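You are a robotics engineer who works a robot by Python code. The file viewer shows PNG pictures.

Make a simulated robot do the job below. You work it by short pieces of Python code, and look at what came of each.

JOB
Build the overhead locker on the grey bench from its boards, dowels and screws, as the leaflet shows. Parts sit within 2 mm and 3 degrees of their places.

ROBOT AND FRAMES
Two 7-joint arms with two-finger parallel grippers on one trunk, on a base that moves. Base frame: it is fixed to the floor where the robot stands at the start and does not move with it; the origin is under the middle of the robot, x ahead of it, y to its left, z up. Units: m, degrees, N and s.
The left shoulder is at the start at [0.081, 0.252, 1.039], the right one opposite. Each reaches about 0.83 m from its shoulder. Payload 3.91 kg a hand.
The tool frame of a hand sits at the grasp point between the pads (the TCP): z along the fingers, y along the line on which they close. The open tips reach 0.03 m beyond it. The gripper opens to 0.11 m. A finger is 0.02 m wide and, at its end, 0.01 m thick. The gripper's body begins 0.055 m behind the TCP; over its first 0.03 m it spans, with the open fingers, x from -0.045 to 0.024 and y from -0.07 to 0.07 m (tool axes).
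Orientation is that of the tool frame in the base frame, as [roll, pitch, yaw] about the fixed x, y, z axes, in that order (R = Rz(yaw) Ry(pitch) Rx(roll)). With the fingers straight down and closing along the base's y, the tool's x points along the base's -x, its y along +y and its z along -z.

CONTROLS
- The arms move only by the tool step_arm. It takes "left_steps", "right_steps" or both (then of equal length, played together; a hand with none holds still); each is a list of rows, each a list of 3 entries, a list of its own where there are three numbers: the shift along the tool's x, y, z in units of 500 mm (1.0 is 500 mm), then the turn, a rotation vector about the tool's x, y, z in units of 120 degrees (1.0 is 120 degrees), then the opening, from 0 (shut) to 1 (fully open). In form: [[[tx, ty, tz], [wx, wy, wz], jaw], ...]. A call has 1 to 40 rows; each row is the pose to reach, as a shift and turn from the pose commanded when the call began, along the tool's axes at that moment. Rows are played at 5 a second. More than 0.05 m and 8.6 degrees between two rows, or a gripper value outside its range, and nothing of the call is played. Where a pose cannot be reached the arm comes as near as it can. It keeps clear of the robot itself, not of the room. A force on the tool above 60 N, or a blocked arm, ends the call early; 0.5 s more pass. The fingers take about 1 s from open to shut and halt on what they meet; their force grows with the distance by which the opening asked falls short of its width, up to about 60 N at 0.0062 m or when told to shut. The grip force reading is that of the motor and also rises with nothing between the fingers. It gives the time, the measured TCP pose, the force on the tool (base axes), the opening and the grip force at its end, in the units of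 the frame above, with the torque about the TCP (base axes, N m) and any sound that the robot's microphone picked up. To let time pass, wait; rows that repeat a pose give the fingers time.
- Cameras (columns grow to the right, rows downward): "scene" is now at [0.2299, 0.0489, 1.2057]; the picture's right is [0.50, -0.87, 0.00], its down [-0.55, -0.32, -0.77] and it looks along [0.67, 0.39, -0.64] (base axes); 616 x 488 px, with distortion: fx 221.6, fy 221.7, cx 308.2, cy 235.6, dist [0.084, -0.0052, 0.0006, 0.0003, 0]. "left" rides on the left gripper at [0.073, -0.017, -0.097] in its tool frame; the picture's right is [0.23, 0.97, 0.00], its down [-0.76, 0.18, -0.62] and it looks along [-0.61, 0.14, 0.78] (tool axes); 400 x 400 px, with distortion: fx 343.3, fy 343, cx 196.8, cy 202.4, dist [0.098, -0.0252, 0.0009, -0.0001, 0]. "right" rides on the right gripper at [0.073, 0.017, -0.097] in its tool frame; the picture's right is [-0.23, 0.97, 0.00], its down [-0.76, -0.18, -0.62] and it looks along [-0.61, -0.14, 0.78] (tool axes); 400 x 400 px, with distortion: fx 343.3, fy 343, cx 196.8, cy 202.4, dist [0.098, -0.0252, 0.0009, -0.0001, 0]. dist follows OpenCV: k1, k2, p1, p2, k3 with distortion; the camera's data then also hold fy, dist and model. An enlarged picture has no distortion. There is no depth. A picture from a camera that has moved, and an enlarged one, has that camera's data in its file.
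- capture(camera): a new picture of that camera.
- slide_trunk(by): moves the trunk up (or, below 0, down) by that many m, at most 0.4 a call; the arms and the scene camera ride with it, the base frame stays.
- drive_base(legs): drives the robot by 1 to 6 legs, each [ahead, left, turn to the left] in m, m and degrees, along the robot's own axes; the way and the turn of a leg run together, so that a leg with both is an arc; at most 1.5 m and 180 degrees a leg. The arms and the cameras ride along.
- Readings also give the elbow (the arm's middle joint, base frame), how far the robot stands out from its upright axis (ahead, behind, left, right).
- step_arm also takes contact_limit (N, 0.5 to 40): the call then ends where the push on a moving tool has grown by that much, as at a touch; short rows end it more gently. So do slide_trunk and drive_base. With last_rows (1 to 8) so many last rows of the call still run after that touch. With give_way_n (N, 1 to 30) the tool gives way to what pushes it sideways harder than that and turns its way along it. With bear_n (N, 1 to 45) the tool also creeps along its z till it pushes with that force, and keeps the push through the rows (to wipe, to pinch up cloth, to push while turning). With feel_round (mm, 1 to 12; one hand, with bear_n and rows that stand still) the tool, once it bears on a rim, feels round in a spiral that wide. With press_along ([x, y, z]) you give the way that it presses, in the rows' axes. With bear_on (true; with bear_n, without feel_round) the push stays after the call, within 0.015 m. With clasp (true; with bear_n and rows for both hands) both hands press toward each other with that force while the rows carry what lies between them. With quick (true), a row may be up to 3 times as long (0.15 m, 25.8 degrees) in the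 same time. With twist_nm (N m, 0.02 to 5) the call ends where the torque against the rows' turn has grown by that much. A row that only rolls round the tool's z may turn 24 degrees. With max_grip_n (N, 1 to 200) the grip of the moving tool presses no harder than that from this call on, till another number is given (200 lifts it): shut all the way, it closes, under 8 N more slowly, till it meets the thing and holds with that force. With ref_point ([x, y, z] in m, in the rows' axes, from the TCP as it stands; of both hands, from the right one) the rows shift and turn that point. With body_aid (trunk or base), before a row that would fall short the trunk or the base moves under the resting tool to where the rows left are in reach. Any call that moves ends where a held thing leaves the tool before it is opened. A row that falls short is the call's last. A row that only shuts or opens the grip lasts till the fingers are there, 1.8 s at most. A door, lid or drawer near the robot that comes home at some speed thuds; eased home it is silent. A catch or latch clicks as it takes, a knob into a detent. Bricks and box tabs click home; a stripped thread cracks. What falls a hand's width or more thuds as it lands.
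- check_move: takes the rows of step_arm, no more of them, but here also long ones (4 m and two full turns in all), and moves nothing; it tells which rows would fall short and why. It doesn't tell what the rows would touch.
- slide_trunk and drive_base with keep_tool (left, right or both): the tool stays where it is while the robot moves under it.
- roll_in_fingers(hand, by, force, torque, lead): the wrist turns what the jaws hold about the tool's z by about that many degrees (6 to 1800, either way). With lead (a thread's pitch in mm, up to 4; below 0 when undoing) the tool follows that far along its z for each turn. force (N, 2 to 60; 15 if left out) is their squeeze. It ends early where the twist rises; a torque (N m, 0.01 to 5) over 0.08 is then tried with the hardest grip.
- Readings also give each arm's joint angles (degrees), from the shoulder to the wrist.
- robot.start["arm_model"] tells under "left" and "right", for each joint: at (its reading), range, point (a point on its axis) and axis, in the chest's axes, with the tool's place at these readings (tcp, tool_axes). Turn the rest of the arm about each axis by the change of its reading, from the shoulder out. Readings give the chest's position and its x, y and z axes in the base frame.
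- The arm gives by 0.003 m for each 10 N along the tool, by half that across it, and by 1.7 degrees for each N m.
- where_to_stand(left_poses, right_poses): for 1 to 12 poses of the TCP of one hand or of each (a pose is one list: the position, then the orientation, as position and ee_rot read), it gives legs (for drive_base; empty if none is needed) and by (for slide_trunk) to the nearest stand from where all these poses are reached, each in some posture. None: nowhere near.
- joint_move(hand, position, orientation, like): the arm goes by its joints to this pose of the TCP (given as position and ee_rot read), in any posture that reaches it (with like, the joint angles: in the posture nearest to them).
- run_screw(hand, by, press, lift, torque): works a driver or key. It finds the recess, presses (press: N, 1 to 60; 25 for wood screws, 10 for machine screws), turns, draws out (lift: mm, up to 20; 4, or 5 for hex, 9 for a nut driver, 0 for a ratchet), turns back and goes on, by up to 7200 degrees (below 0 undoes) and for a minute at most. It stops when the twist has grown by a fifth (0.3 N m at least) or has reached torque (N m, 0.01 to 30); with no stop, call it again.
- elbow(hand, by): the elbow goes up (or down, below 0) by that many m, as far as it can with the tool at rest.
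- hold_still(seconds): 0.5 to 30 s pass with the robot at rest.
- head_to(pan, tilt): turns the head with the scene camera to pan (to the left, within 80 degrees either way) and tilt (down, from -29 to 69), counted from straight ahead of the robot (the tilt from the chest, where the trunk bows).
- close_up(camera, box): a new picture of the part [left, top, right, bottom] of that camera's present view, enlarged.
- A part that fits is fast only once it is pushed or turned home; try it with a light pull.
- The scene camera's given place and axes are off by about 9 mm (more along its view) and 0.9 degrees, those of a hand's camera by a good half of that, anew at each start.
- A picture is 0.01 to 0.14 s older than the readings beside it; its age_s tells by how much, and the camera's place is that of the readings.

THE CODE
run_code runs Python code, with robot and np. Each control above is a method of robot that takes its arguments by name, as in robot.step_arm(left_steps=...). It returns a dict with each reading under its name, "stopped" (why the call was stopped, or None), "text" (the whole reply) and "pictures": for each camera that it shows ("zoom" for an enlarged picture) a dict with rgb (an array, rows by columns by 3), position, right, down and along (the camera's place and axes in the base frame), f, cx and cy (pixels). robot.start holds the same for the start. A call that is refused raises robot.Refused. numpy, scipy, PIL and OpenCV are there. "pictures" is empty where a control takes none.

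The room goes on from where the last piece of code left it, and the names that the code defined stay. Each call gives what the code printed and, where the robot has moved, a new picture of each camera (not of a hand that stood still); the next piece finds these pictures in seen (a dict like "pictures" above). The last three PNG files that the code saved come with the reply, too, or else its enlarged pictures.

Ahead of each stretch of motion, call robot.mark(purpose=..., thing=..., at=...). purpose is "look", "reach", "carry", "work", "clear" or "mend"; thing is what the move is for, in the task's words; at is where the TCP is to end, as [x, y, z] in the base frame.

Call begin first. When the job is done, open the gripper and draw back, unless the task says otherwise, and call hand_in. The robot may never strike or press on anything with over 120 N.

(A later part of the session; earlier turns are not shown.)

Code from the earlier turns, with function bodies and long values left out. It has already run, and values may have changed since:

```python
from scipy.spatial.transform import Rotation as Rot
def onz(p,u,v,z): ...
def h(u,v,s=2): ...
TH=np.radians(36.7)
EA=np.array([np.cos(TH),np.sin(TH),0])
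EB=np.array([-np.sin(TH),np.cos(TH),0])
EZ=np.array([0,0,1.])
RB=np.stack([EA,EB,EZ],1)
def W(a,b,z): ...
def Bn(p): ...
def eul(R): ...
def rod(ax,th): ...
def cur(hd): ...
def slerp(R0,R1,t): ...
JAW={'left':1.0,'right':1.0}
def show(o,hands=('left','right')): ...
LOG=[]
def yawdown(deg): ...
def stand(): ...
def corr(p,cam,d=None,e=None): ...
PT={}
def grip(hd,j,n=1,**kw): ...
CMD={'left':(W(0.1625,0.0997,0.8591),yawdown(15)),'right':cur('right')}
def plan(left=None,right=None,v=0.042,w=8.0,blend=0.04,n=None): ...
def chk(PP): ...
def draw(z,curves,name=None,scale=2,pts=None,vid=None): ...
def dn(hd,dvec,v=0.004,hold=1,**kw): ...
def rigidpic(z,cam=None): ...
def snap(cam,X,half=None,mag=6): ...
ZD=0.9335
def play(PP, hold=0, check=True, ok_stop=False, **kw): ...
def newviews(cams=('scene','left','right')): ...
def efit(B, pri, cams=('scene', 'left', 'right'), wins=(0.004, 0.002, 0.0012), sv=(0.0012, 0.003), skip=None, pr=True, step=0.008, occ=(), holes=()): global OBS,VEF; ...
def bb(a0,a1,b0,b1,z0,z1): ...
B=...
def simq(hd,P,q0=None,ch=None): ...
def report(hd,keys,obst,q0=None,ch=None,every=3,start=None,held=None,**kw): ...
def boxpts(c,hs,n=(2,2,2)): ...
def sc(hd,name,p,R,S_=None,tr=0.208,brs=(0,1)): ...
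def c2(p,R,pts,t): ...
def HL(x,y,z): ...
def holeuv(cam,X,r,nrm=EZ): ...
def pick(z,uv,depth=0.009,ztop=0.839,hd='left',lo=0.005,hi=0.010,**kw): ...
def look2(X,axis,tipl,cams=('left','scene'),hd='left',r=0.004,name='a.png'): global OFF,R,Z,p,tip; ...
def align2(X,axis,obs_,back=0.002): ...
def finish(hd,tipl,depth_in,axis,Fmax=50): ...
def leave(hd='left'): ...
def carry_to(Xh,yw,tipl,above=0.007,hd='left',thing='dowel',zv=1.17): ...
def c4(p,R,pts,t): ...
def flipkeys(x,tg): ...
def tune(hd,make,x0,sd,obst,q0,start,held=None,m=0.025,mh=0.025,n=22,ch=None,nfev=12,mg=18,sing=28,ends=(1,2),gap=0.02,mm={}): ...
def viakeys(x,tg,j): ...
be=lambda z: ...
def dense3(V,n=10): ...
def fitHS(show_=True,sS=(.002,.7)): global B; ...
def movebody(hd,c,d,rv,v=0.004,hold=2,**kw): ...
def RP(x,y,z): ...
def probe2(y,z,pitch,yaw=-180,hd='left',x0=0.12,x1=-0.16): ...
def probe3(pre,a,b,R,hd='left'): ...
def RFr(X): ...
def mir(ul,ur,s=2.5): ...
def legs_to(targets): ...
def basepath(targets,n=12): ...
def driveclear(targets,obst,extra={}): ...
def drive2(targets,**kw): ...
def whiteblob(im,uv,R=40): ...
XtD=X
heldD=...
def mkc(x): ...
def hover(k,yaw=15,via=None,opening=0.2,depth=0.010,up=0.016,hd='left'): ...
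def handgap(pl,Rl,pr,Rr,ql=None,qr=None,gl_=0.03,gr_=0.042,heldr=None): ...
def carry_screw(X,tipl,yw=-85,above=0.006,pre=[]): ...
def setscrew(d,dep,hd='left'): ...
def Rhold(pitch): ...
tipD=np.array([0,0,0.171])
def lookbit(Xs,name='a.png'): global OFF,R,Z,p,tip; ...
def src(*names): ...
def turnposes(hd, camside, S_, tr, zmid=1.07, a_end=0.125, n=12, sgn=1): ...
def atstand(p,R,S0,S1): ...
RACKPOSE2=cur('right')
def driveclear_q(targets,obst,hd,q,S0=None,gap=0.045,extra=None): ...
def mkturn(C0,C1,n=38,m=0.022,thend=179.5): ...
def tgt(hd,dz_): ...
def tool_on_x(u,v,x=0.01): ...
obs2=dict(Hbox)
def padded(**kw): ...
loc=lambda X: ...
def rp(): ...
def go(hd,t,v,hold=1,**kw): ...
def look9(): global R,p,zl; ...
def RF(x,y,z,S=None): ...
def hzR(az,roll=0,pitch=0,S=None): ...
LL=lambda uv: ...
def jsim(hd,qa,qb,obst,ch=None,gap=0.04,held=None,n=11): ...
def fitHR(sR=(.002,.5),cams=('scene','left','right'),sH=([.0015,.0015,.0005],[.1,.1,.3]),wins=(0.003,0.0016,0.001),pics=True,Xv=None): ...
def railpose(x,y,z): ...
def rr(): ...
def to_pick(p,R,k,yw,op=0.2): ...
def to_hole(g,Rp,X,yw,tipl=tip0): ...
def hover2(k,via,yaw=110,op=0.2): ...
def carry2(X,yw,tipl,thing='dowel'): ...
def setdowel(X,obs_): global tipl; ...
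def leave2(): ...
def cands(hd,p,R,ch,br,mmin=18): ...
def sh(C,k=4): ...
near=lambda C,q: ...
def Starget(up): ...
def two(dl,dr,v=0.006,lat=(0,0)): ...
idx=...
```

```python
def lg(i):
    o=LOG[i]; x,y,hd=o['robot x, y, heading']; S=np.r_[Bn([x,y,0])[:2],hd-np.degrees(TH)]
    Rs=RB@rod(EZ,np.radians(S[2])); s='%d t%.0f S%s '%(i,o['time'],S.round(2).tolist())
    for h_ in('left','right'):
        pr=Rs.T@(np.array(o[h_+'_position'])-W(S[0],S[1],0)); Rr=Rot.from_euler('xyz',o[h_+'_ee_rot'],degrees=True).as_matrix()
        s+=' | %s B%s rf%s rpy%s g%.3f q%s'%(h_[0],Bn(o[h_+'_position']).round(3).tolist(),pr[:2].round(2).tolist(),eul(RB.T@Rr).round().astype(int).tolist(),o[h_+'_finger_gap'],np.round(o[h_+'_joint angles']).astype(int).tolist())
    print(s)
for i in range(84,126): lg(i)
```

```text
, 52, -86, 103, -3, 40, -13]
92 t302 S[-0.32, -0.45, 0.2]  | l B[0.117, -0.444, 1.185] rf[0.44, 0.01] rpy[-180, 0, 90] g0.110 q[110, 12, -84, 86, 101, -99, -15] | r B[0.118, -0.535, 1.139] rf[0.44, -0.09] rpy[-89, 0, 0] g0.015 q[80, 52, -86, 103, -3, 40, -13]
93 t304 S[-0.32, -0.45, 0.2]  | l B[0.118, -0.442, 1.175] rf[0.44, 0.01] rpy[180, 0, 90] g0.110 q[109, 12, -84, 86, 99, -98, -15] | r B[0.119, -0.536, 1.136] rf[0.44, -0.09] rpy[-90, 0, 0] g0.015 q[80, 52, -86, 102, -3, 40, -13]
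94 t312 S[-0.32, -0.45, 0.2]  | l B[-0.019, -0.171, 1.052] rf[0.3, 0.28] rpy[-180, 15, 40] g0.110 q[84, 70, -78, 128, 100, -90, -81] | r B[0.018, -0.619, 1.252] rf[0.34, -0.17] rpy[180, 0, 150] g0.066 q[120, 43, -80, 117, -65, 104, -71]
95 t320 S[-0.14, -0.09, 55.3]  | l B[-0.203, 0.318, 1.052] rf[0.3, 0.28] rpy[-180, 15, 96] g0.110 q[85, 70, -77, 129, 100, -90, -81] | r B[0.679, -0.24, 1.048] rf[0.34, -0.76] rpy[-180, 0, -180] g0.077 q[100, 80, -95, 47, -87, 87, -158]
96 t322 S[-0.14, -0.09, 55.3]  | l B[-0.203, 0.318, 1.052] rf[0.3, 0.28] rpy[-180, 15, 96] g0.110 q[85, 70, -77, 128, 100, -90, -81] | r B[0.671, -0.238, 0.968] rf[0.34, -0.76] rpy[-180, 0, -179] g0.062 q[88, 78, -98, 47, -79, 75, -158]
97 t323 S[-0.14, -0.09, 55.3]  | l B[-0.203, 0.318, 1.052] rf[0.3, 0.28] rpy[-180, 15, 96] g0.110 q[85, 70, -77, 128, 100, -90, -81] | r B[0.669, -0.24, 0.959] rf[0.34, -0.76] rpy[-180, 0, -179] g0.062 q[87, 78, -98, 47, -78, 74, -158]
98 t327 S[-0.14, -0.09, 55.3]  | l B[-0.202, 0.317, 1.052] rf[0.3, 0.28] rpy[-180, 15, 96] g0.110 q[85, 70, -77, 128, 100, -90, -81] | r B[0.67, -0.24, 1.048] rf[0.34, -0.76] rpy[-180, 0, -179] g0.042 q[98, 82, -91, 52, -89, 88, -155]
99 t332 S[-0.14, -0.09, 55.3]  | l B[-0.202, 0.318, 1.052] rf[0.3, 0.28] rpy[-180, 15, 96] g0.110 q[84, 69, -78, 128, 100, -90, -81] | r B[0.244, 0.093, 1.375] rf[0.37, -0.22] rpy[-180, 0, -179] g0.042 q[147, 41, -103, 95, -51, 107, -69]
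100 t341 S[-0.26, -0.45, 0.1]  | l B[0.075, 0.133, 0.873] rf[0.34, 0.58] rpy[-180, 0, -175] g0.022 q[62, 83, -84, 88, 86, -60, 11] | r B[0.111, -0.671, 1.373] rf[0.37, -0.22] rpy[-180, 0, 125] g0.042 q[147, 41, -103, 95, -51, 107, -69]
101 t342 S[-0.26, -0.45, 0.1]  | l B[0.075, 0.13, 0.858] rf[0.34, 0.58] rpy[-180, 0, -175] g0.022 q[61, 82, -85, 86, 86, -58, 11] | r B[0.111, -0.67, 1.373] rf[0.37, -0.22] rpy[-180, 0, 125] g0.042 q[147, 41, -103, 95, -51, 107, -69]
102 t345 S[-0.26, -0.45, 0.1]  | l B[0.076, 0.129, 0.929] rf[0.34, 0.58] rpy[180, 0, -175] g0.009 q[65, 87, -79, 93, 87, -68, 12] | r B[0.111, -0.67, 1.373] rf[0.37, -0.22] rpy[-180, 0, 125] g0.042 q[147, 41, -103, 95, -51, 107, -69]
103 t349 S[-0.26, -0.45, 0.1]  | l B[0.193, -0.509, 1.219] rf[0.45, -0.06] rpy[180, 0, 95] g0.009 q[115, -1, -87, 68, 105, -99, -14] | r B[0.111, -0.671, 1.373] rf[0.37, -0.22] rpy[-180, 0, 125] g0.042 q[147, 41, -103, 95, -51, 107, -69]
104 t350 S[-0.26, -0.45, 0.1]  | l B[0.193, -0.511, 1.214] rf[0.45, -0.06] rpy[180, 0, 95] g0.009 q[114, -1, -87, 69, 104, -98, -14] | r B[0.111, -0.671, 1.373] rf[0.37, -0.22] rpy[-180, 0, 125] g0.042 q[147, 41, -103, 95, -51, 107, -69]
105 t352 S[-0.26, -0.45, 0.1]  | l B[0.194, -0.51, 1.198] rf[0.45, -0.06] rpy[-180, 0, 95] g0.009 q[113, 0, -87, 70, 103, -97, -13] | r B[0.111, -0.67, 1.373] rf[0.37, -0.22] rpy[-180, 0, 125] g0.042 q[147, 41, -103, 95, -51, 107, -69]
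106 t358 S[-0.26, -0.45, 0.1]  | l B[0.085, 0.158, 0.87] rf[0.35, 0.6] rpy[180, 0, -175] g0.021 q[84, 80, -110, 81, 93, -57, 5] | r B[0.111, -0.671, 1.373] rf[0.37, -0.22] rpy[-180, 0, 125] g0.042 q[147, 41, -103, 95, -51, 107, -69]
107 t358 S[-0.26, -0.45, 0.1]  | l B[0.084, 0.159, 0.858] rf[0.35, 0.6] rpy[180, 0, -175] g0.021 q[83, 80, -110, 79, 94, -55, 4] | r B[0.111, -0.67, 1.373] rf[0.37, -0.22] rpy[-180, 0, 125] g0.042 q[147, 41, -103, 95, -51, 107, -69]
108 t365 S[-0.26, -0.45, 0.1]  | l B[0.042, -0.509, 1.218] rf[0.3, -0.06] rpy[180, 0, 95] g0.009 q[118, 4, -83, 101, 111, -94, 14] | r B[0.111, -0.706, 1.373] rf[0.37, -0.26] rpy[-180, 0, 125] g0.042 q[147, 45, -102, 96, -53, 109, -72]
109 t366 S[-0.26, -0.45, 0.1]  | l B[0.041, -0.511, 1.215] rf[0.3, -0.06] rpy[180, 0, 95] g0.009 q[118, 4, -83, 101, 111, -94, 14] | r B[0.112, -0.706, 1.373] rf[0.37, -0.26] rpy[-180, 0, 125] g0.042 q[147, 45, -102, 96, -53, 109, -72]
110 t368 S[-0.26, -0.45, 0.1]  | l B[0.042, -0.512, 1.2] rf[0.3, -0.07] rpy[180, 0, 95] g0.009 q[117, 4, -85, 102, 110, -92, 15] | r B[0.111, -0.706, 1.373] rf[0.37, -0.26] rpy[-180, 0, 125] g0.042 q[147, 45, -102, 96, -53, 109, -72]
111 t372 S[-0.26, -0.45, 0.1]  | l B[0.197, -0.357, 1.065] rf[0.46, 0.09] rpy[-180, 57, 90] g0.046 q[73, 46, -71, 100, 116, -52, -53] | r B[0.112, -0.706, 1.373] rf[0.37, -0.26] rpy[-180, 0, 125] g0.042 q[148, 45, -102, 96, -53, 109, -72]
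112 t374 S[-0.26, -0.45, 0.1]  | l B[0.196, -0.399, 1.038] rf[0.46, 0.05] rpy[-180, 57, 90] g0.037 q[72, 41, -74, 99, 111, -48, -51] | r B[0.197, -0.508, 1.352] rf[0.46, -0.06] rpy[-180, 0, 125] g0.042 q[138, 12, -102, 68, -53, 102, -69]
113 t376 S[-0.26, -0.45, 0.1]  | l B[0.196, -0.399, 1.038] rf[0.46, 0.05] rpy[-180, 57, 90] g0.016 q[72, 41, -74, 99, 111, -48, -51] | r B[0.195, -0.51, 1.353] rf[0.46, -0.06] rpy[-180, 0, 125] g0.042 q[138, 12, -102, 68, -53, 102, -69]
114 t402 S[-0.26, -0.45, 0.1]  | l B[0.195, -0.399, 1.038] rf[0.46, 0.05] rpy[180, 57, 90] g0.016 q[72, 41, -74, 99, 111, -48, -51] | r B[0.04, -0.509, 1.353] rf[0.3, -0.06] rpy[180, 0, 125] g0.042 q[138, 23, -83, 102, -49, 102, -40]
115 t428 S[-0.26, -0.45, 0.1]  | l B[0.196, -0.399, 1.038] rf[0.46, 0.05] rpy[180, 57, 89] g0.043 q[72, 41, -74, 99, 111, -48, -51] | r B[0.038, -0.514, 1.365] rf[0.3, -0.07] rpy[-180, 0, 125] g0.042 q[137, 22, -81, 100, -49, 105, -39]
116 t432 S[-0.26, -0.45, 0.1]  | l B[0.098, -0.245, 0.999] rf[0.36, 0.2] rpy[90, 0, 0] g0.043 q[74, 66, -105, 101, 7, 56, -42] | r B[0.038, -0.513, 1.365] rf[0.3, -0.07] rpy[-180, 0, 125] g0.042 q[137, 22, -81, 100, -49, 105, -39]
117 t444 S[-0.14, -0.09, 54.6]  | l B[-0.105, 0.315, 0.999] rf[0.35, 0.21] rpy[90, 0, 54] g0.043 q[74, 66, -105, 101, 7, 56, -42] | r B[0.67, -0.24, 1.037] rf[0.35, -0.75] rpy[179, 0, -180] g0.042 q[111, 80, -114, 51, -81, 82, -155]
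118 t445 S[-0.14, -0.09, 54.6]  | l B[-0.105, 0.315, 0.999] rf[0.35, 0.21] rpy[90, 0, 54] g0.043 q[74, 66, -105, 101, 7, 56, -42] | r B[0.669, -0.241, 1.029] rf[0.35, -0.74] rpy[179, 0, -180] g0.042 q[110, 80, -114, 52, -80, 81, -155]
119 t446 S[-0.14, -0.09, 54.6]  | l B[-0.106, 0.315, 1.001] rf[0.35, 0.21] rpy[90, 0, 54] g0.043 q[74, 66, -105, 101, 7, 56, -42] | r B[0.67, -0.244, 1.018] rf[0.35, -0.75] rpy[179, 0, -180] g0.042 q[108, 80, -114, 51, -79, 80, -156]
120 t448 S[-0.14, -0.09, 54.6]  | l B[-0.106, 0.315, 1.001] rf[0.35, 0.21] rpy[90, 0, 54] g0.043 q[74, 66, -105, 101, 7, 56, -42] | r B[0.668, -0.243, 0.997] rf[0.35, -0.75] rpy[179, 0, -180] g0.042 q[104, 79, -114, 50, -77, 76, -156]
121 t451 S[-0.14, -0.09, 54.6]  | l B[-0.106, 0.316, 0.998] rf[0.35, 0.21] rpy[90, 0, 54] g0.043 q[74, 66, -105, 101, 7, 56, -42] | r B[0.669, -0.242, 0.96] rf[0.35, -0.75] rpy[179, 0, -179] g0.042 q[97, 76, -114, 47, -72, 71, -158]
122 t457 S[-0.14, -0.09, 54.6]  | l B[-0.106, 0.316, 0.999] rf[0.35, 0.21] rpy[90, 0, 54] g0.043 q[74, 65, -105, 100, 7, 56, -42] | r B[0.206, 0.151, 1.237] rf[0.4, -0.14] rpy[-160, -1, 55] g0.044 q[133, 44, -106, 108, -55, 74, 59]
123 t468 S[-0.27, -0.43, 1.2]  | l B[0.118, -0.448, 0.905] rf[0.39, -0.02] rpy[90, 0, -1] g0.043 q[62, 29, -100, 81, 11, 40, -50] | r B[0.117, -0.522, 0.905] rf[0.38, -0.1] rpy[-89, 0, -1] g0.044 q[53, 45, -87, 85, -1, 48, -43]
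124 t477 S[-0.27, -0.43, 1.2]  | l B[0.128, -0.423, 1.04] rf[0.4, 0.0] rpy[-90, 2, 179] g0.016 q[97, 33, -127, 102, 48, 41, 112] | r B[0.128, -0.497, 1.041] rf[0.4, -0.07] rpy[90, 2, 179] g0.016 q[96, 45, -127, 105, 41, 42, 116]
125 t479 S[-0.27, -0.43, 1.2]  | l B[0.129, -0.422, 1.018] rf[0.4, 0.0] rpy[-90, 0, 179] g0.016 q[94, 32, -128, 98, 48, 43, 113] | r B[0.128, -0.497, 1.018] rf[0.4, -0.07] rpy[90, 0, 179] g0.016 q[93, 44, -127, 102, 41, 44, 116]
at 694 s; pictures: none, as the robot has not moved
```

```python
Hc,HR,_=B['H']
def mkobs():
    c,R,parts=B['H']; ob={'p%d'%i:(c+R@x[0],R,x[1]) for i,x in enumerate(parts)}
    for k in('hedge','bench','block','leaf'): ob[k]=obs2[k]
    return ob
parts6=list(B['H'][2])+[(np.array([0,0.1823,0.077]),np.array([0.08,0.008,0.085]))]
B['H']=(B['H'][0],B['H'][1],parts6); obs3=mkobs(); obs3['hedge']=bb(-0.4,0.8,-1.3,-0.99,0,1.35)
pR=cur('right')[0]; RR=CMD['right'][1]; back=-RR[:,2]
TRV=(RF(0.37,-0.19,1.27),yawdown(-55+stand()[2]))
kR=[(pR+back*0.045,RR,0.36,0.02),(pR+back*0.06+EZ*0.07,slerp(RR,TRV[1],0.3),0.45,0.04),TRV+(0.6,)]
Q=report('right',kR,obs3,start=(pR,RR,0.36),every=1)
```

```text
0 [59, 64, -60, 112, -18, 44, 1] elb [-0.12, -0.91, 1.16] tcp [0.13, -0.53, 1.15] 
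   1 [58, 66, -59, 111, -16, 48, -1] elb [-0.13, -0.92, 1.16] tcp [0.13, -0.55, 1.15] 
   2 [61, 66, -58, 107, -19, 56, -1] elb [-0.12, -0.92, 1.17] tcp [0.13, -0.57, 1.16] 
   3 [65, 65, -58, 105, -22, 62, -1] elb [-0.11, -0.92, 1.18] tcp [0.13, -0.57, 1.18] 
   4 [69, 63, -58, 102, -25, 69, -2] elb [-0.1, -0.91, 1.18] tcp [0.13, -0.57, 1.19] 
   5 [73, 61, -58, 99, -28, 75, -3] elb [-0.08, -0.9, 1.19] tcp [0.13, -0.58, 1.2] 
   6 [76, 58, -58, 97, -31, 81, -4] elb [-0.07, -0.9, 1.2] tcp [0.13, -0.58, 1.21] 
   7 [80, 56, -58, 95, -33, 86, -6] elb [-0.06, -0.89, 1.2] tcp [0.13, -0.58, 1.22] 
   8 [83, 54, -58, 94, -36, 91, -8] elb [-0.05, -0.88, 1.21] tcp [0.12, -0.58, 1.23] 
   9 [85, 52, -58, 93, -39, 96, -11] elb [-0.04, -0.87, 1.22] tcp [0.12, -0.58, 1.23] 
   10 [87, 50, -58, 93, -42, 99, -14] elb [-0.03, -0.86, 1.23] tcp [0.12, -0.58, 1.23] 
   11 [90, 48, -58, 93, -45, 103, -17] elb [-0.02, -0.86, 1.23] tcp [0.12, -0.58, 1.24] 
   12 [92, 47, -59, 93, -48, 106, -20] elb [-0.01, -0.85, 1.24] tcp [0.12, -0.58, 1.24] 
   13 [94, 45, -59, 94, -51, 109, -24] elb [-0.01, -0.84, 1.25] tcp [0.11, -0.57, 1.24] 
   14 [96, 44, -59, 96, -54, 111, -27] elb [-0.0, -0.84, 1.26] tcp [0.11, -0.57, 1.25] 
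   15 [97, 42, -59, 97, -57, 114, -31] elb [0.0, -0.83, 1.27] tcp [0.11, -0.57, 1.25] 
   16 [100, 42, -61, 99, -60, 115, -35] elb [0.01, -0.83, 1.28] tcp [0.11, -0.57, 1.26] 
   17 [104, 42, -64, 101, -62, 115, -40] elb [0.0, -0.83, 1.29] tcp [0.11, -0.57, 1.26] 
   18 [107, 42, -66, 104, -65, 115, -44] elb [0.0, -0.83, 1.3] tcp [0.1, -0.57, 1.26] 
   19 [109, 41, -67, 106, -68, 115, -48] elb [0.0, -0.82, 1.32] tcp [0.1, -0.57, 1.27] 
   20 [110, 41, -67, 108, -70, 115, -50] elb [0.0, -0.82, 1.32] tcp [0.1, -0.57, 1.27] 
   21 [110, 41, -68, 109, -70, 115, -51] elb [0.0, -0.82, 1.32] tcp [0.1, -0.57, 1.27] 
rows 22 margin 0.0 maxstep 8.0 maxerr 0.0 {'p2': (0.055, 0), 'p5': (0.005, 0), 'hedge': (-0.003, 1)}
at 694 s; pictures: none, as the robot has not moved
```

```python
r_=[]
for i,o in enumerate(LOG):
    if 'robot x, y, heading' not in o: continue
    x,y,hd=o['robot x, y, heading']; S=np.r_[Bn([x,y,0])[:2],hd-np.degrees(TH)]
    so=o['stands out']
    if abs(S[2])<5: r_.append((round(S[1]-so[3],3),i,Bn(o['right_elbow']).round(3).tolist()))
print(sorted(r_)[:8])
for s in (0.08,0.14):
    pass
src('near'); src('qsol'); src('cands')
z=robot.close_up(camera='scene',box=[420,60,616,256])
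```

```text
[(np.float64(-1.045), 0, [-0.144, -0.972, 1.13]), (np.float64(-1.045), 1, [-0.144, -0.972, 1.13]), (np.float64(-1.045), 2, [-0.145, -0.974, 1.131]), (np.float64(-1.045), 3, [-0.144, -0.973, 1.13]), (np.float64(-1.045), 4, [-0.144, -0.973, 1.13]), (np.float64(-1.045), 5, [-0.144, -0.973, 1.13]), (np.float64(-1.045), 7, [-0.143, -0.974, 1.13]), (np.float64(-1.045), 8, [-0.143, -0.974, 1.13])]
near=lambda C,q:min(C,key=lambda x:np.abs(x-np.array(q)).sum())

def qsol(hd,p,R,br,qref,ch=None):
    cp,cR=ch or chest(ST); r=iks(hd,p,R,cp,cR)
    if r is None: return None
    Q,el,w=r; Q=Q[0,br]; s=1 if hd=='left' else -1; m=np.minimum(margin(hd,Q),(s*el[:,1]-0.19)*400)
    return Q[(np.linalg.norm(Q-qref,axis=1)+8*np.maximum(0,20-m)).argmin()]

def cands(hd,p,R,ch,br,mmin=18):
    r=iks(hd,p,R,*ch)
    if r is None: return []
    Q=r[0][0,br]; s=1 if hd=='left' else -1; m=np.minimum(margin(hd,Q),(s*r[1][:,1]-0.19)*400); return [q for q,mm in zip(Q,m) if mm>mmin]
at 694 s; pictures: 2150_zoom.png
```

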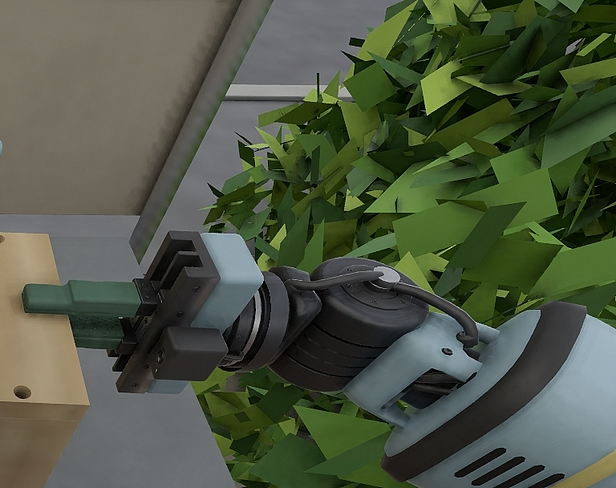

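```python
robot.mark(purpose='work',thing='right side board',at=(cur('right')[0]+EZ*0.001).round(3).tolist())
z0=cur('right')[0][2]
o=two(-0.045,-0.0052,v=0.02,lat=(-0.0012,0.0))
print('rise',(cur('right')[0][2]-z0)*1e3)
d,rv,cF,RFin=(None,)*4
newviews(('scene',)); z=snap('scene',HL(0,0.1743,-0.008)); draw(z,[],'a.png',2)
```

```text
t 696.4 stopped: None
left B [ 0.1162 -0.3886  1.2066] rpyB [179.9  -0.2 -39.9] F [ 0.1  0.1 -0.1] T [-0.01 -0.01  0.01] gap 0.0002 gf 46.6 q [115.2, 10.4, -85.1, 92.7, -73.2, 96.7, 43.2] elb [ 0.051 -0.09   1.352]
right B [ 0.1292 -0.5211  1.1533] rpyB [-90.6   0.   -1.9] F [ -0.1   2.  -16. ] T [-0.39  0.03 -0.12] gap 0.0159 gf 60.3 q [59.9, 63.5, -60.6, 113.5, -19.2, 41.6, 2.1] elb [-0.109 -0.913  1.159]
left joints allow a turn about the tool's z of: [210.0, -150.0]|right joints allow a turn about the tool's z of: [220.0, -210.0]|stops so far: 1, the hardest at 118 N
 err mm [ 0.8  0.2 -3. ] deg [-0.21 -0.09  0.1 ]
 err mm [-0.3  0.7 -1.7] deg [-0.47  0.11 -0.18]
left [ 0.1162 -0.3886  1.2066] F [ 0.1  0.1 -0.1] T [-0.01 -0.01  0.01]
right [ 0.1292 -0.5211  1.1533] F [ -0.1   2.  -16. ] T [-0.39  0.03 -0.12]
[]
rise 1.8000000000000238
at 696 s; pictures: scene, left, a.png
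```

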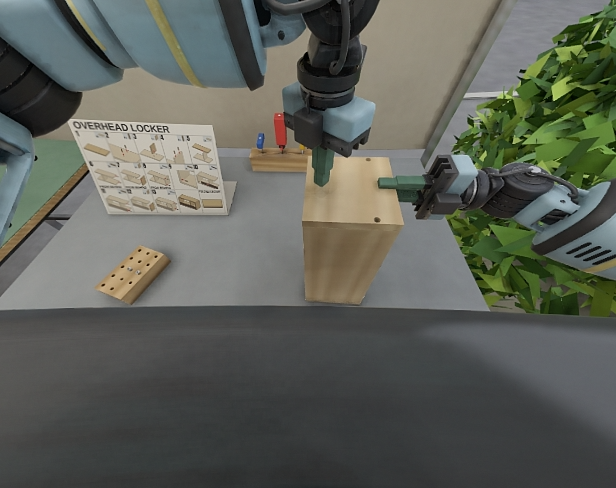

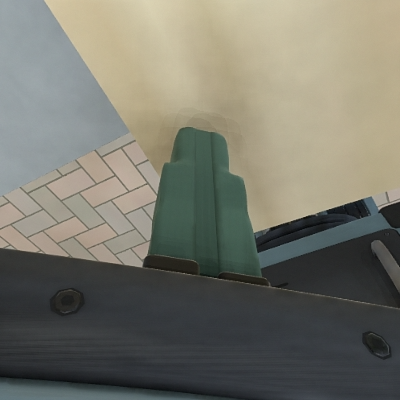

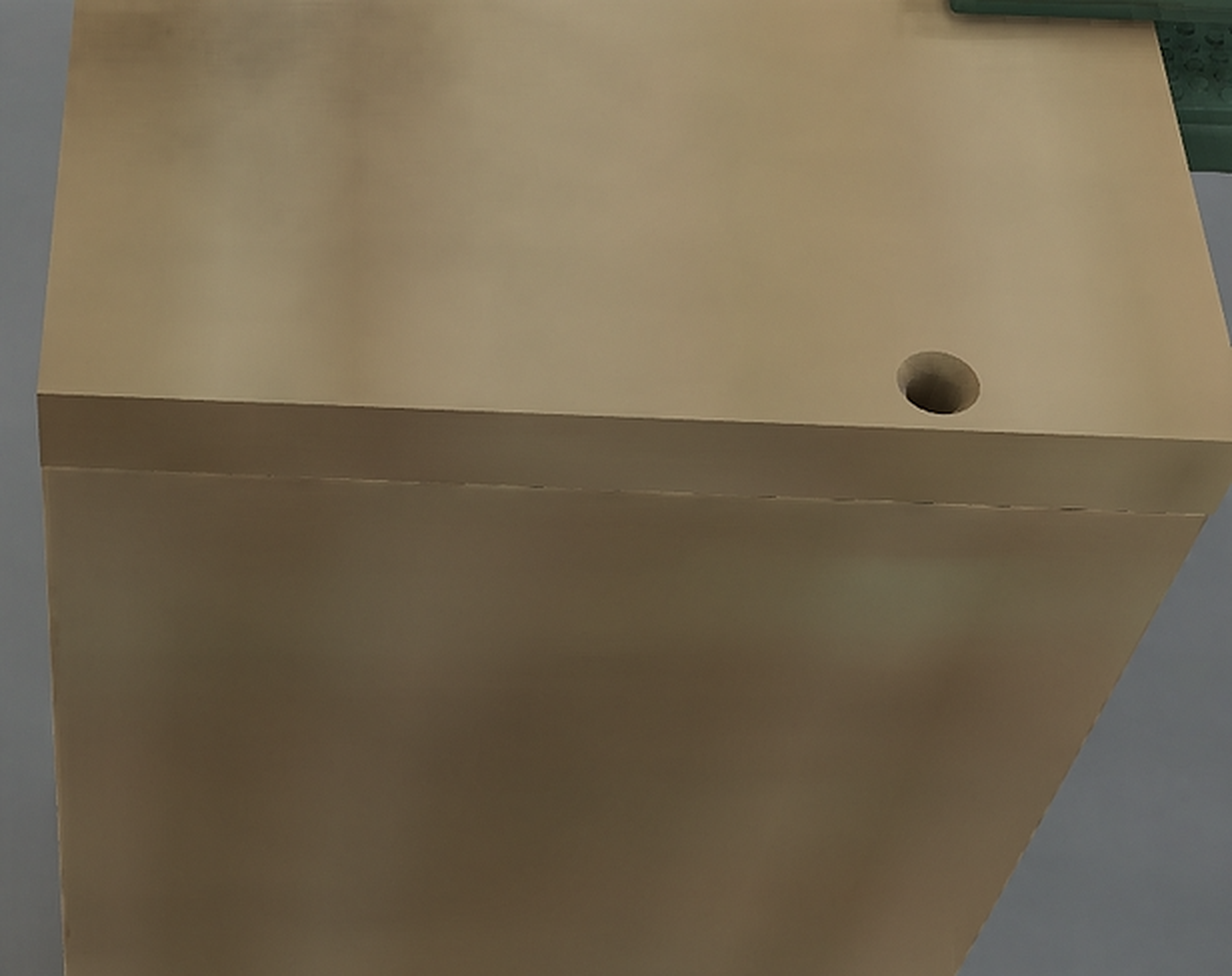

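```python
robot.mark(purpose='clear',thing='right side board',at=RF(0.39,-0.2,1.25).round(3).tolist())
o=dn('right',-EZ*0.0036,hold=0); 
pR=CMD['right'][0]; RR=CMD['right'][1]; back=-RR[:,2]
def tilt(R,axis,deg): return rod(axis,np.radians(deg))@R
TRV=(RF(0.385,-0.19,1.255),tilt(yawdown(-48),EB,-10))
kR=[(pR+back*0.043,RR,0.36,0.015),(pR+back*0.058+EZ*0.07,slerp(RR,TRV[1],0.25),0.45,0.04),TRV+(0.6,)]
TRL=(RF(0.35,0.25,1.17),yawdown(118))
kL=[(CMD['left'][0]+EZ*0.025+EB*0.05,None,0,0.04),TRL+(0.2,)]
st=(pR,RR,0.36)
Q=report('right',kR,obs3,start=st,every=4); report('left',kL,obs3,every=4)
Fs=(-0.146,-0.09,55); via=(-0.28,-0.23,32)
driveclear_q([via,Fs],obs3,'right',Q[-1],gap=0.066)
```

```text
t 697.0 stopped: None
right B [ 0.1289 -0.5228  1.1519] rpyB [-90.5   0.   -2.1] F [-1.3 -4.6 -3.9] T [-0.41  0.17 -0.09] gap 0.0159 gf 59.4 q [59.6, 63.3, -60.5, 113.1, -19.0, 41.9, 1.8] elb [-0.113 -0.913  1.157]
right joints allow a turn about the tool's z of: [220.0, -210.0]|stops so far: 1, the hardest at 118 N
 err mm [-0.6 -1.   0.5] deg [-0.37  0.11 -0.38]
   0 [59, 64, -60, 113, -18, 44, 1] elb [-0.12, -0.92, 1.16] tcp [0.13, -0.53, 1.15] 
   4 [70, 63, -57, 103, -25, 68, -1] elb [-0.1, -0.91, 1.18] tcp [0.13, -0.57, 1.19] 
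   8 [83, 55, -57, 96, -37, 90, -9] elb [-0.05, -0.88, 1.21] tcp [0.13, -0.58, 1.23] 
   12 [91, 47, -58, 95, -50, 104, -22] elb [-0.01, -0.85, 1.24] tcp [0.12, -0.57, 1.24] 
   16 [98, 43, -59, 101, -64, 112, -37] elb [0.01, -0.83, 1.27] tcp [0.12, -0.57, 1.24] 
   20 [103, 41, -61, 112, -79, 115, -53] elb [0.01, -0.83, 1.29] tcp [0.12, -0.57, 1.25] 
   22 [104, 41, -61, 115, -82, 115, -57] elb [0.01, -0.83, 1.29] tcp [0.12, -0.57, 1.25] 
rows 23 margin 0.0 maxstep 8.0 maxerr 0.0 {'p2': (0.054, 0), 'p5': (0.005, 0), 'hedge': (-0.004, 1)}
   0 [116, 11, -85, 93, -73, 97, 43] elb [0.05, -0.08, 1.35] tcp [0.12, -0.38, 1.21] 
   4 [114, 33, -83, 110, -72, 100, 31] elb [0.02, 0.03, 1.34] tcp [0.1, -0.26, 1.21] 
   8 [109, 55, -82, 123, -76, 101, 7] elb [-0.06, 0.13, 1.3] tcp [0.08, -0.13, 1.17] 
   9 [109, 57, -82, 123, -76, 101, 5] elb [-0.07, 0.14, 1.3] tcp [0.08, -0.13, 1.17] 
rows 10 margin 14.0 maxstep 7.0 maxerr 0.0 {'p0': (0.056, 0), 'p4': (0.04, 0), 'p5': (0.021, 0)}
{'p0': (0.051, [-0.22, -0.18, 41.58]), 'p2': (0.073, [-0.24, -0.2, 37.75]), 'p4': (0.053, [-0.22, -0.18, 41.58]), 'p5': (0.035, [-0.22, -0.18, 41.58])}
at 697 s; pictures: scene
```

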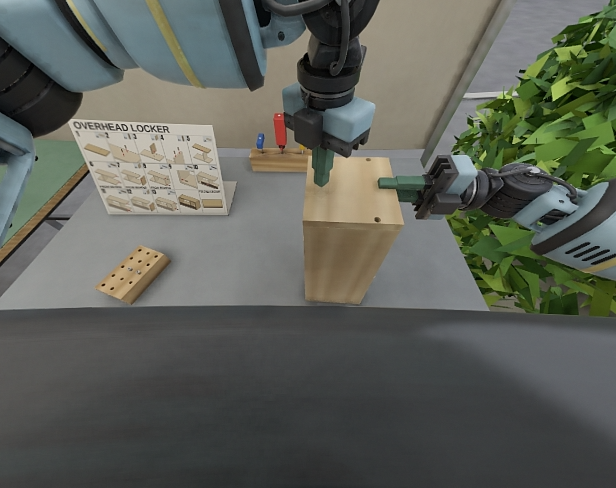

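```python
TRV=(RF(0.38,-0.17,1.275),tilt(yawdown(-50),EA,14))
kR=[(pR+back*0.043,RR,0.36,0.015),(pR+back*0.058+EZ*0.07,slerp(RR,TRV[1],0.25),0.45,0.04),TRV+(0.6,)]
Q=report('right',kR,obs3,start=st,every=4)
driveclear_q([via,Fs],obs3,'right',Q[-1],gap=0.066)
old=JAW['right']; JAW['right']=0.36; PP=padded(left=kL,right=kR); JAW['right']=old; print(chk(PP))
```

```text
0 [59, 64, -60, 113, -18, 44, 1] elb [-0.12, -0.92, 1.16] tcp [0.13, -0.53, 1.15] 
   4 [69, 64, -56, 103, -24, 67, -4] elb [-0.1, -0.91, 1.18] tcp [0.13, -0.57, 1.2] 
   8 [81, 55, -55, 97, -36, 87, -14] elb [-0.05, -0.89, 1.21] tcp [0.12, -0.57, 1.23] 
   12 [90, 48, -55, 97, -48, 100, -28] elb [-0.01, -0.86, 1.23] tcp [0.12, -0.56, 1.25] 
   16 [97, 43, -55, 102, -61, 108, -43] elb [0.01, -0.83, 1.26] tcp [0.11, -0.55, 1.26] 
   20 [101, 41, -55, 108, -71, 110, -55] elb [0.01, -0.82, 1.28] tcp [0.11, -0.55, 1.27] 
rows 21 margin 5.0 maxstep 7.0 maxerr 0.0 {'p2': (0.054, 0), 'p5': (0.005, 0), 'hedge': (-0.004, 1)}
{'p0': (0.048, [-0.22, -0.18, 41.58]), 'p2': (0.065, [-0.24, -0.2, 37.75]), 'p4': (0.05, [-0.22, -0.18, 41.58]), 'p5': (0.032, [-0.22, -0.18, 41.58])}
every row is in reach
at 697 s; pictures: scene
```

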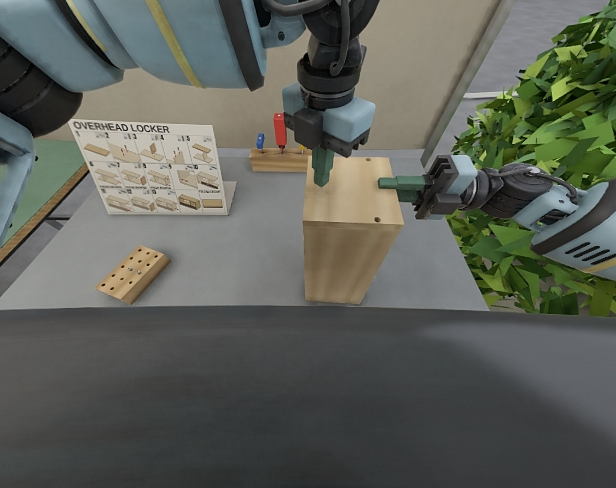

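```python
o=grip('right',0.36); assert not o['stopped']
o=play(padded(left=kL,right=kR)); show(o)
driveclear([via,Fs],obs3)
```

```text
t 697.8 stopped: None
right B [ 0.1286 -0.5216  1.151 ] rpyB [-90.3  -0.1  -2.1] F [-0.6  0.3  0.4] T [ 0.02 -0.01  0.01] gap 0.0397 gf 0.1 q [59.4, 63.3, -60.4, 113.3, -19.0, 41.7, 1.5] elb [-0.111 -0.914  1.159]
right joints allow a turn about the tool's z of: [220.0, -210.0]|stops so far: 1, the hardest at 118 N
t 703.1 stopped: None
left B [ 0.0758 -0.1257  1.1695] rpyB [179.9  -0.5 -61.9] F [-0.   0.1  0.3] T [-0.02  0.    0.01] gap 0.0222 gf 0.0 q [109.6, 57.0, -82.5, 123.1, -75.8, 100.2, 4.9] elb [-0.066  0.14   1.293]
right B [ 0.1101 -0.5442  1.2751] rpyB [171.2 -10.6 130.5] F [-0.1  0.4 -0.4] T [-0.01  0.02 -0.02] gap 0.0661 gf 0.0 q [108.3, 43.6, -64.7, 108.3, -67.2, 104.2, -56.5] elb [-0.002 -0.835  1.31 ]
left joints allow a turn about the tool's z of: [180.0, -170.0]|right joints allow a turn about the tool's z of: [240.0, -120.0]|stops so far: 1, the hardest at 118 N
 err mm [-0.2  0.6 -0.5] deg [-0.49 -0.15  0.1 ]
 err mm [-0.3  1.8  0.1] deg [-0.26  0.18 -0.3 ]
t 703.1 stopped: None
left B [ 0.0758 -0.1257  1.1695] rpyB [179.9  -0.5 -61.9] F [-0.   0.1  0.3] T [-0.02  0.    0.01] gap 0.0222 gf 0.0 q [109.6, 57.0, -82.5, 123.1, -75.8, 100.2, 4.9] elb [-0.066  0.14   1.293]
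right B [ 0.1101 -0.5442  1.2751] rpyB [171.2 -10.6 130.5] F [-0.1  0.4 -0.4] T [-0.01  0.02 -0.02] gap 0.0661 gf 0.0 q [108.3, 43.6, -64.7, 108.3, -67.2, 104.2, -56.5] elb [-0.002 -0.835  1.31 ]
left joints allow a turn about the tool's z of: [180.0, -170.0]|right joints allow a turn about the tool's z of: [240.0, -120.0]|stops so far: 1, the hardest at 118 N
{('body', 'bench'): (0.021, [-0.15, -0.09, 55.0]), ('right', 'p0'): (0.055, [-0.22, -0.18, 41.58]), ('right', 'p2'): (0.083, [-0.23, -0.19, 39.67]), ('right', 'p4'): (0.056, [-0.22, -0.18, 41.58]), ('right', 'p5'): (0.039, [-0.22, -0.18, 41.58])}
at 703 s; pictures: scene, right, left
```

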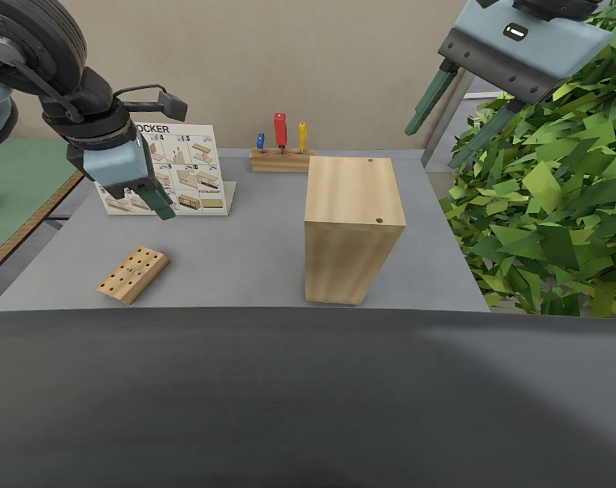

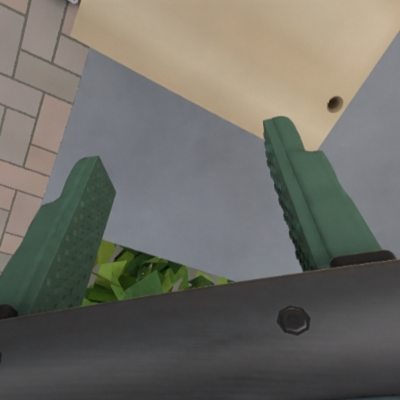

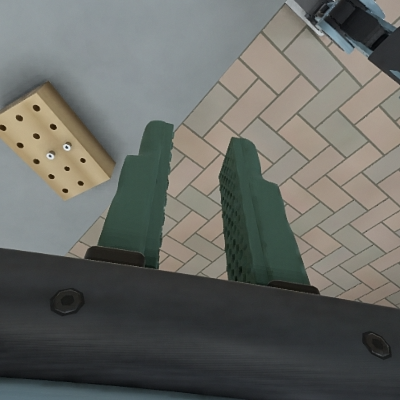

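```python
newviews()
Bx=efit({'H':B['H']},{'H':([.002,.002,.0005],[.1,.1,.5])},wins=(0.003,0.0016,0.001)); B.update(Bx)
z=robot.close_up(camera='scene',box=[150,150,240,222])
z=robot.close_up(camera='scene',box=[60,110,240,254])
```

```text
H moved [-0.3 -2.1  0.1] [ 0.05  0.04 -0.25] -> [ 0.0511 -0.4415  0.9694] [89.96  0.11 88.2 ] sd [0.99 0.94 0.46]
n {'scene': 212, 'left': 0, 'right': 25} med res mm 0.099 grow 0.01 {'scene': ([-0.4, 0.3, -0.1], [-0.06, -0.08, -0.0]), 'left': ([-0.0, -0.0, -0.0], [0.0, -0.0, -0.0]), 'right': ([0.5, 0.4, -0.3], [0.02, -0.03, 0.04])}
at 703 s; pictures: 2175_zoom.png, 2176_zoom.png, 2177_zoom.png
```

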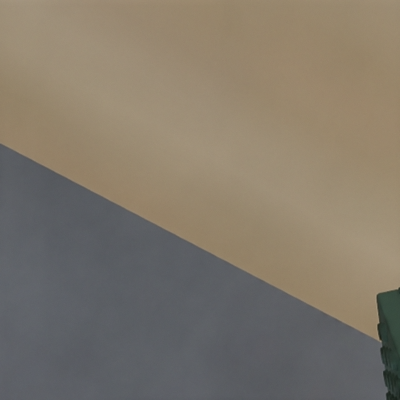

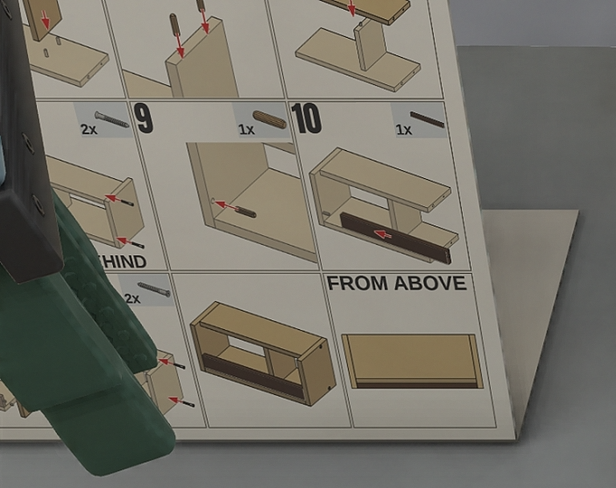

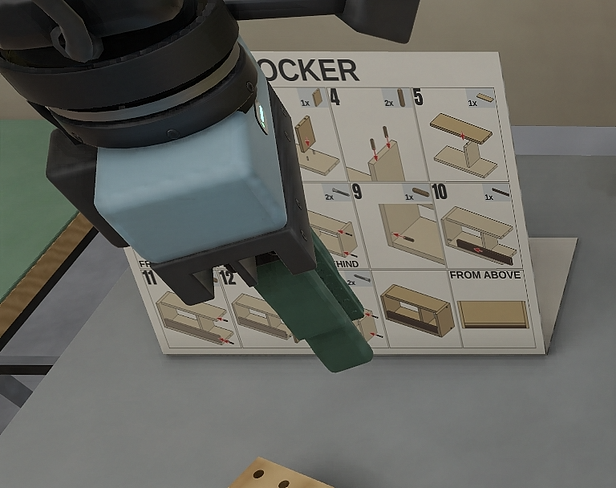

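```python
obs3=mkobs(); obs3['hedge']=bb(-0.4,0.8,-1.3,-1.05,0,1.35)
robot.mark(purpose='reach',thing='electric driver',at=RACKPOSE2[0].round(3).tolist())
Fs=(-0.150,-0.09,55)
o=drive2([via,Fs]); show(o)
gp,gR=RACKPOSE2
kD=[(W(0.459,-0.04,1.25),slerp(CMD['right'][1],gR,0.7),0.66,0.12),(W(0.645,-0.19,1.12),gR,0.7,0.05),(gp+EZ*0.085,gR,0.7)]
obD=dict(obs3); obD['rack']=bb(0.64,0.70,-0.34,-0.14,0.779,0.99)
Q=report('right',kD,obD,every=4); print(chk(plan(right=kD)))
```

```text
legs [[0.034, 0.148, 31.4], [0.192, 0.012, 23.0]] None
stand [-0.1523 -0.0882 55.6   ] trunk [-0.507, 0.007] chestB [-0.1594 -0.0939  1.2567] pitch 8.9 out [0.438, 0.28, 0.582, 0.538] head [0.0, 54.9]
t 706.7 stopped: None
left B [-0.1582  0.3458  1.1694] rpyB [179.8  -0.2  -7.2] F [ 0.   0.  -0.3] T [-0.04 -0.01 -0.02] gap 0.0222 gf 0.1 q [109.6, 57.0, -82.5, 122.9, -75.8, 100.3, 4.8] elb [-0.46   0.381  1.296]
right B [0.2035 0.1308 1.274 ] rpyB [ 170.9  -10.7 -174.6] F [0.3 0.7 0.6] T [-0.02  0.01  0.  ] gap 0.0661 gf 0.1 q [108.3, 43.7, -64.6, 108.5, -67.3, 104.1, -56.5] elb [ 0.378 -0.129  1.308]
stops so far: 1, the hardest at 118 N
   0 [108, 45, -64, 109, -67, 105, -57] elb [0.38, -0.13, 1.31] tcp [0.21, 0.13, 1.27] 
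   4 [106, 62, -63, 106, -70, 113, -76] elb [0.39, -0.23, 1.29] tcp [0.33, 0.05, 1.26] 
   8 [109, 76, -73, 95, -80, 115, -103] elb [0.38, -0.31, 1.28] tcp [0.46, -0.04, 1.24] 
   12 [104, 83, -77, 78, -91, 107, -130] elb [0.37, -0.35, 1.27] tcp [0.58, -0.13, 1.17] 
   16 [95, 82, -83, 53, -92, 92, -154] elb [0.37, -0.34, 1.25] tcp [0.66, -0.22, 1.07] 
   18 [91, 81, -84, 48, -89, 88, -158] elb [0.37, -0.33, 1.25] tcp [0.67, -0.24, 1.05] 
rows 19 margin 0.0 maxstep 7.0 maxerr 0.0 {'p5': (0.057, 18), 'rack': (0.023, 18)}
every row is in reach
at 707 s; pictures: scene, right, left
```

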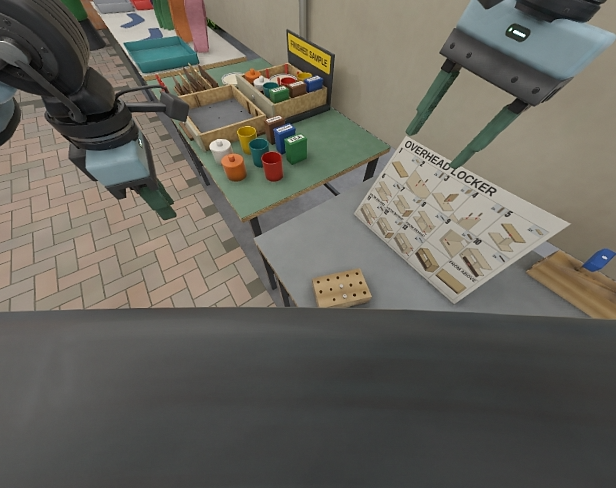

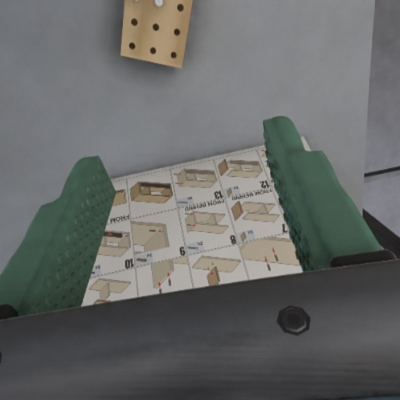

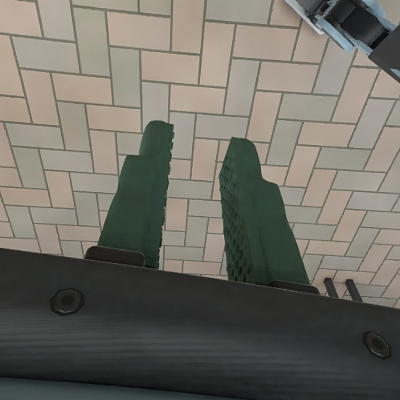

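```python
o=play(plan(right=kD),hold=1); show(o,('right',))
newviews(('right',)); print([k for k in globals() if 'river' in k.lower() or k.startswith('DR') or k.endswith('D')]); print(tipD, heldD.min(0),heldD.max(0)); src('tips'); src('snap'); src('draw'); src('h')
```

```text
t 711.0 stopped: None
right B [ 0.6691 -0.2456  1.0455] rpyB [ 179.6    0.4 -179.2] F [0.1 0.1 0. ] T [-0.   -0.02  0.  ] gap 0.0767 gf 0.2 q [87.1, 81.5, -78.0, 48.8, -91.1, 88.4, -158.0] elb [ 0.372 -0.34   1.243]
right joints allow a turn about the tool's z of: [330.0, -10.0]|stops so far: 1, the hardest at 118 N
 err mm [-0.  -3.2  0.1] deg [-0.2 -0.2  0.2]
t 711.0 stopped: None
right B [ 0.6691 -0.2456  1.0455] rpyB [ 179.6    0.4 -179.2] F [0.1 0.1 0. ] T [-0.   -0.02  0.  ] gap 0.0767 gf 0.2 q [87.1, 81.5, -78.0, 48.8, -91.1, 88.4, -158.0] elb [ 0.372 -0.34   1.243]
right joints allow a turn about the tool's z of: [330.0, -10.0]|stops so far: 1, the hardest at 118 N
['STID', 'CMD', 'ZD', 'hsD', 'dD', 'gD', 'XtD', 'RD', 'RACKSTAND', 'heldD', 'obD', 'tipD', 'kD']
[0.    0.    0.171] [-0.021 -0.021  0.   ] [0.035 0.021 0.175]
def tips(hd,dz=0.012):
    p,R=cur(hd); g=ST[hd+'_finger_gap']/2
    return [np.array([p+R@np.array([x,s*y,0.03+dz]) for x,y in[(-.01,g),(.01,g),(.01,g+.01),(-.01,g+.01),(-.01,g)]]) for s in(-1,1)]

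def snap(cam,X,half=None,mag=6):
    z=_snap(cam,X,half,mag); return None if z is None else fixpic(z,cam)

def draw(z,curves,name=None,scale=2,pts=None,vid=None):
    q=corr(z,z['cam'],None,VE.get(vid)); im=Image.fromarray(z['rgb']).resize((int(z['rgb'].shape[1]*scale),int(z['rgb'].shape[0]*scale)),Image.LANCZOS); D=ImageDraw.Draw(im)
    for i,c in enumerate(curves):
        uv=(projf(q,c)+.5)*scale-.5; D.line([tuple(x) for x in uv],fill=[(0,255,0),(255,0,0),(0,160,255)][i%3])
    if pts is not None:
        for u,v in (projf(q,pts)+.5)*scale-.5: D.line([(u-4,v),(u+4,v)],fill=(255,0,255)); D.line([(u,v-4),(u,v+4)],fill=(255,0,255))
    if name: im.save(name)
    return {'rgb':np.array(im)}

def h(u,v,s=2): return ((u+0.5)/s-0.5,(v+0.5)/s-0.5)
at 711 s; pictures: scene, right
```

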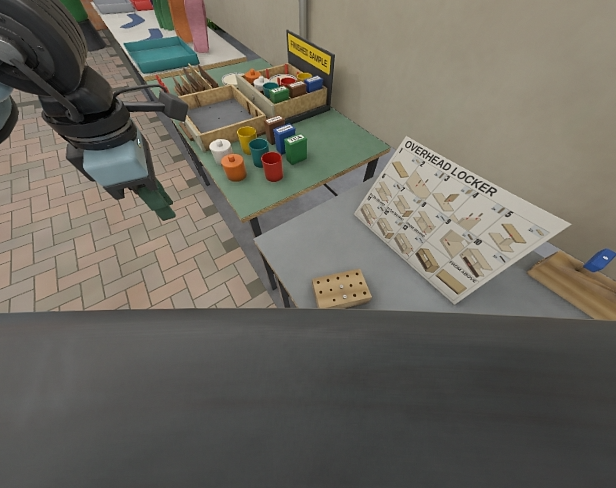

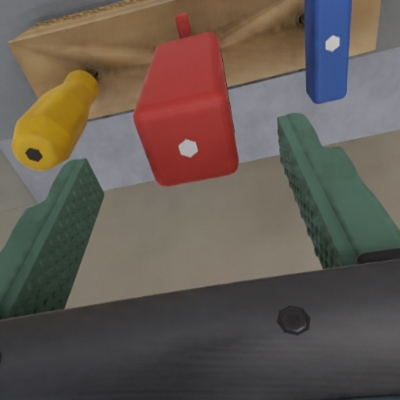

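```python
for k in ['hsD','dD','gD','XtD','RD']:
    v=globals()[k]; print(k, np.round(v,4) if not isinstance(v,dict) else v.keys())
print(Bn(XtD), type(ZD))
z=rigidpic(snap('right',W(0.669,-0.241,0.98),mag=2),'right')
def sq(c,R,hx,hy): return np.array([c+R@np.array([x,y,0]) for x,y in[(-hx,-hy),(hx,-hy),(hx,hy),(-hx,hy),(-hx,-hy)]])
draw(z,[sq(W(0.669,-0.241,0.985),RB,0.0205,0.0205)],'a.png',2.5)
```

```text
hsD [0.065 0.008 0.069]
dD [-0.015   0.0487  0.077 ]
gD [0.9919 0.4408 0.9588]
XtD [0.9923 0.4407 1.0058]
RD [[-0.7965 -0.6046  0.    ]
 [-0.6046  0.7965  0.    ]
 [ 0.      0.     -1.    ]]
[ 0.67   -0.2397  1.0058] <class 'float'>
at 711 s; pictures: a.png
```

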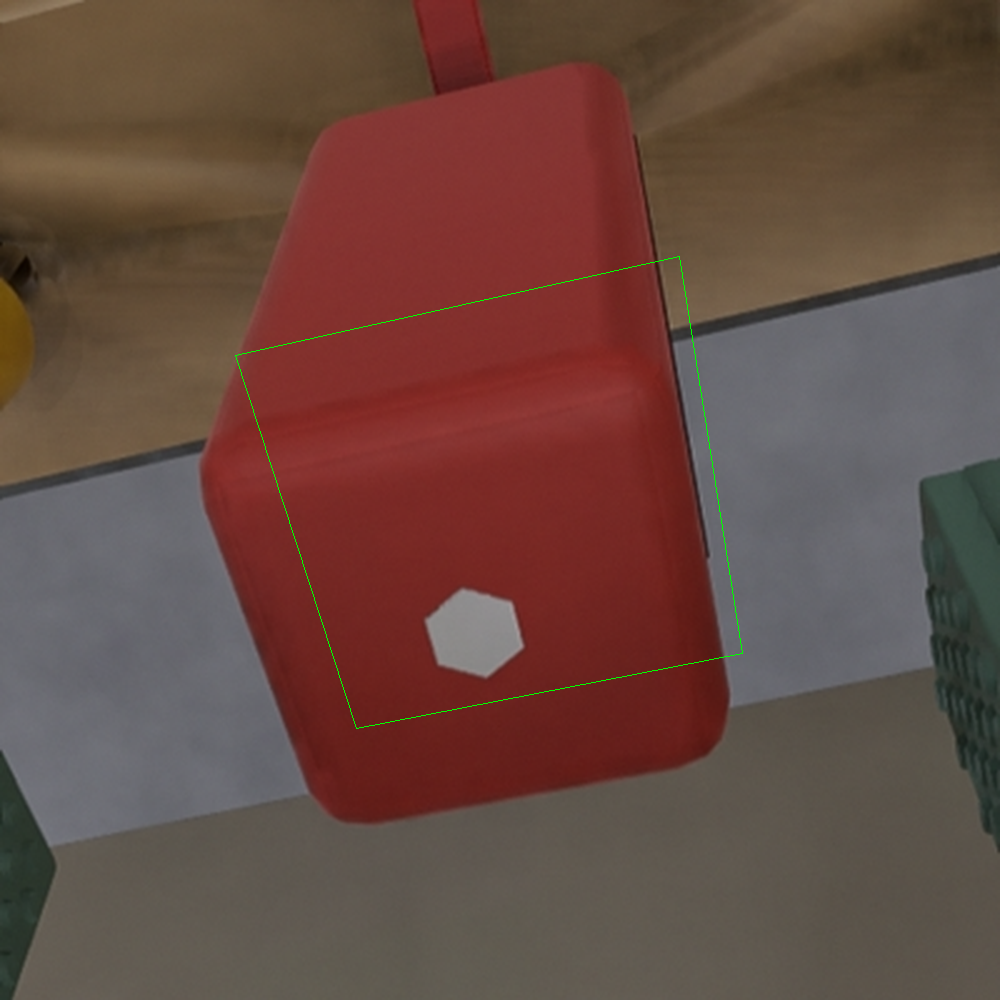

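```python
q=corr(z,'right'); X=onz(q,*h(474.5,632.5,2.5),1.0058); print(Bn(X).round(4))
E1=[Bn(onz(q,*h(*uv,2.5),1.003)) for uv in[(400,818),(680,766)]]; print(np.degrees(np.arctan2(*(E1[1]-E1[0])[[1,0]])))
E2=[Bn(onz(q,*h(*uv,2.5),1.002)) for uv in[(208,520),(305,785)]]; print(np.degrees(np.arctan2(*(E2[1]-E2[0])[[1,0]])))
draw(z,[sq(X-EZ*0.003,RB,0.021,0.021),sq(X-EZ*0.10,RB,0.021,0.021)],'a.png',2.5)
```

```text
[ 0.6698 -0.2439  1.0058]
89.90610772331831
0.3811585713359403
at 711 s; pictures: a.png
```

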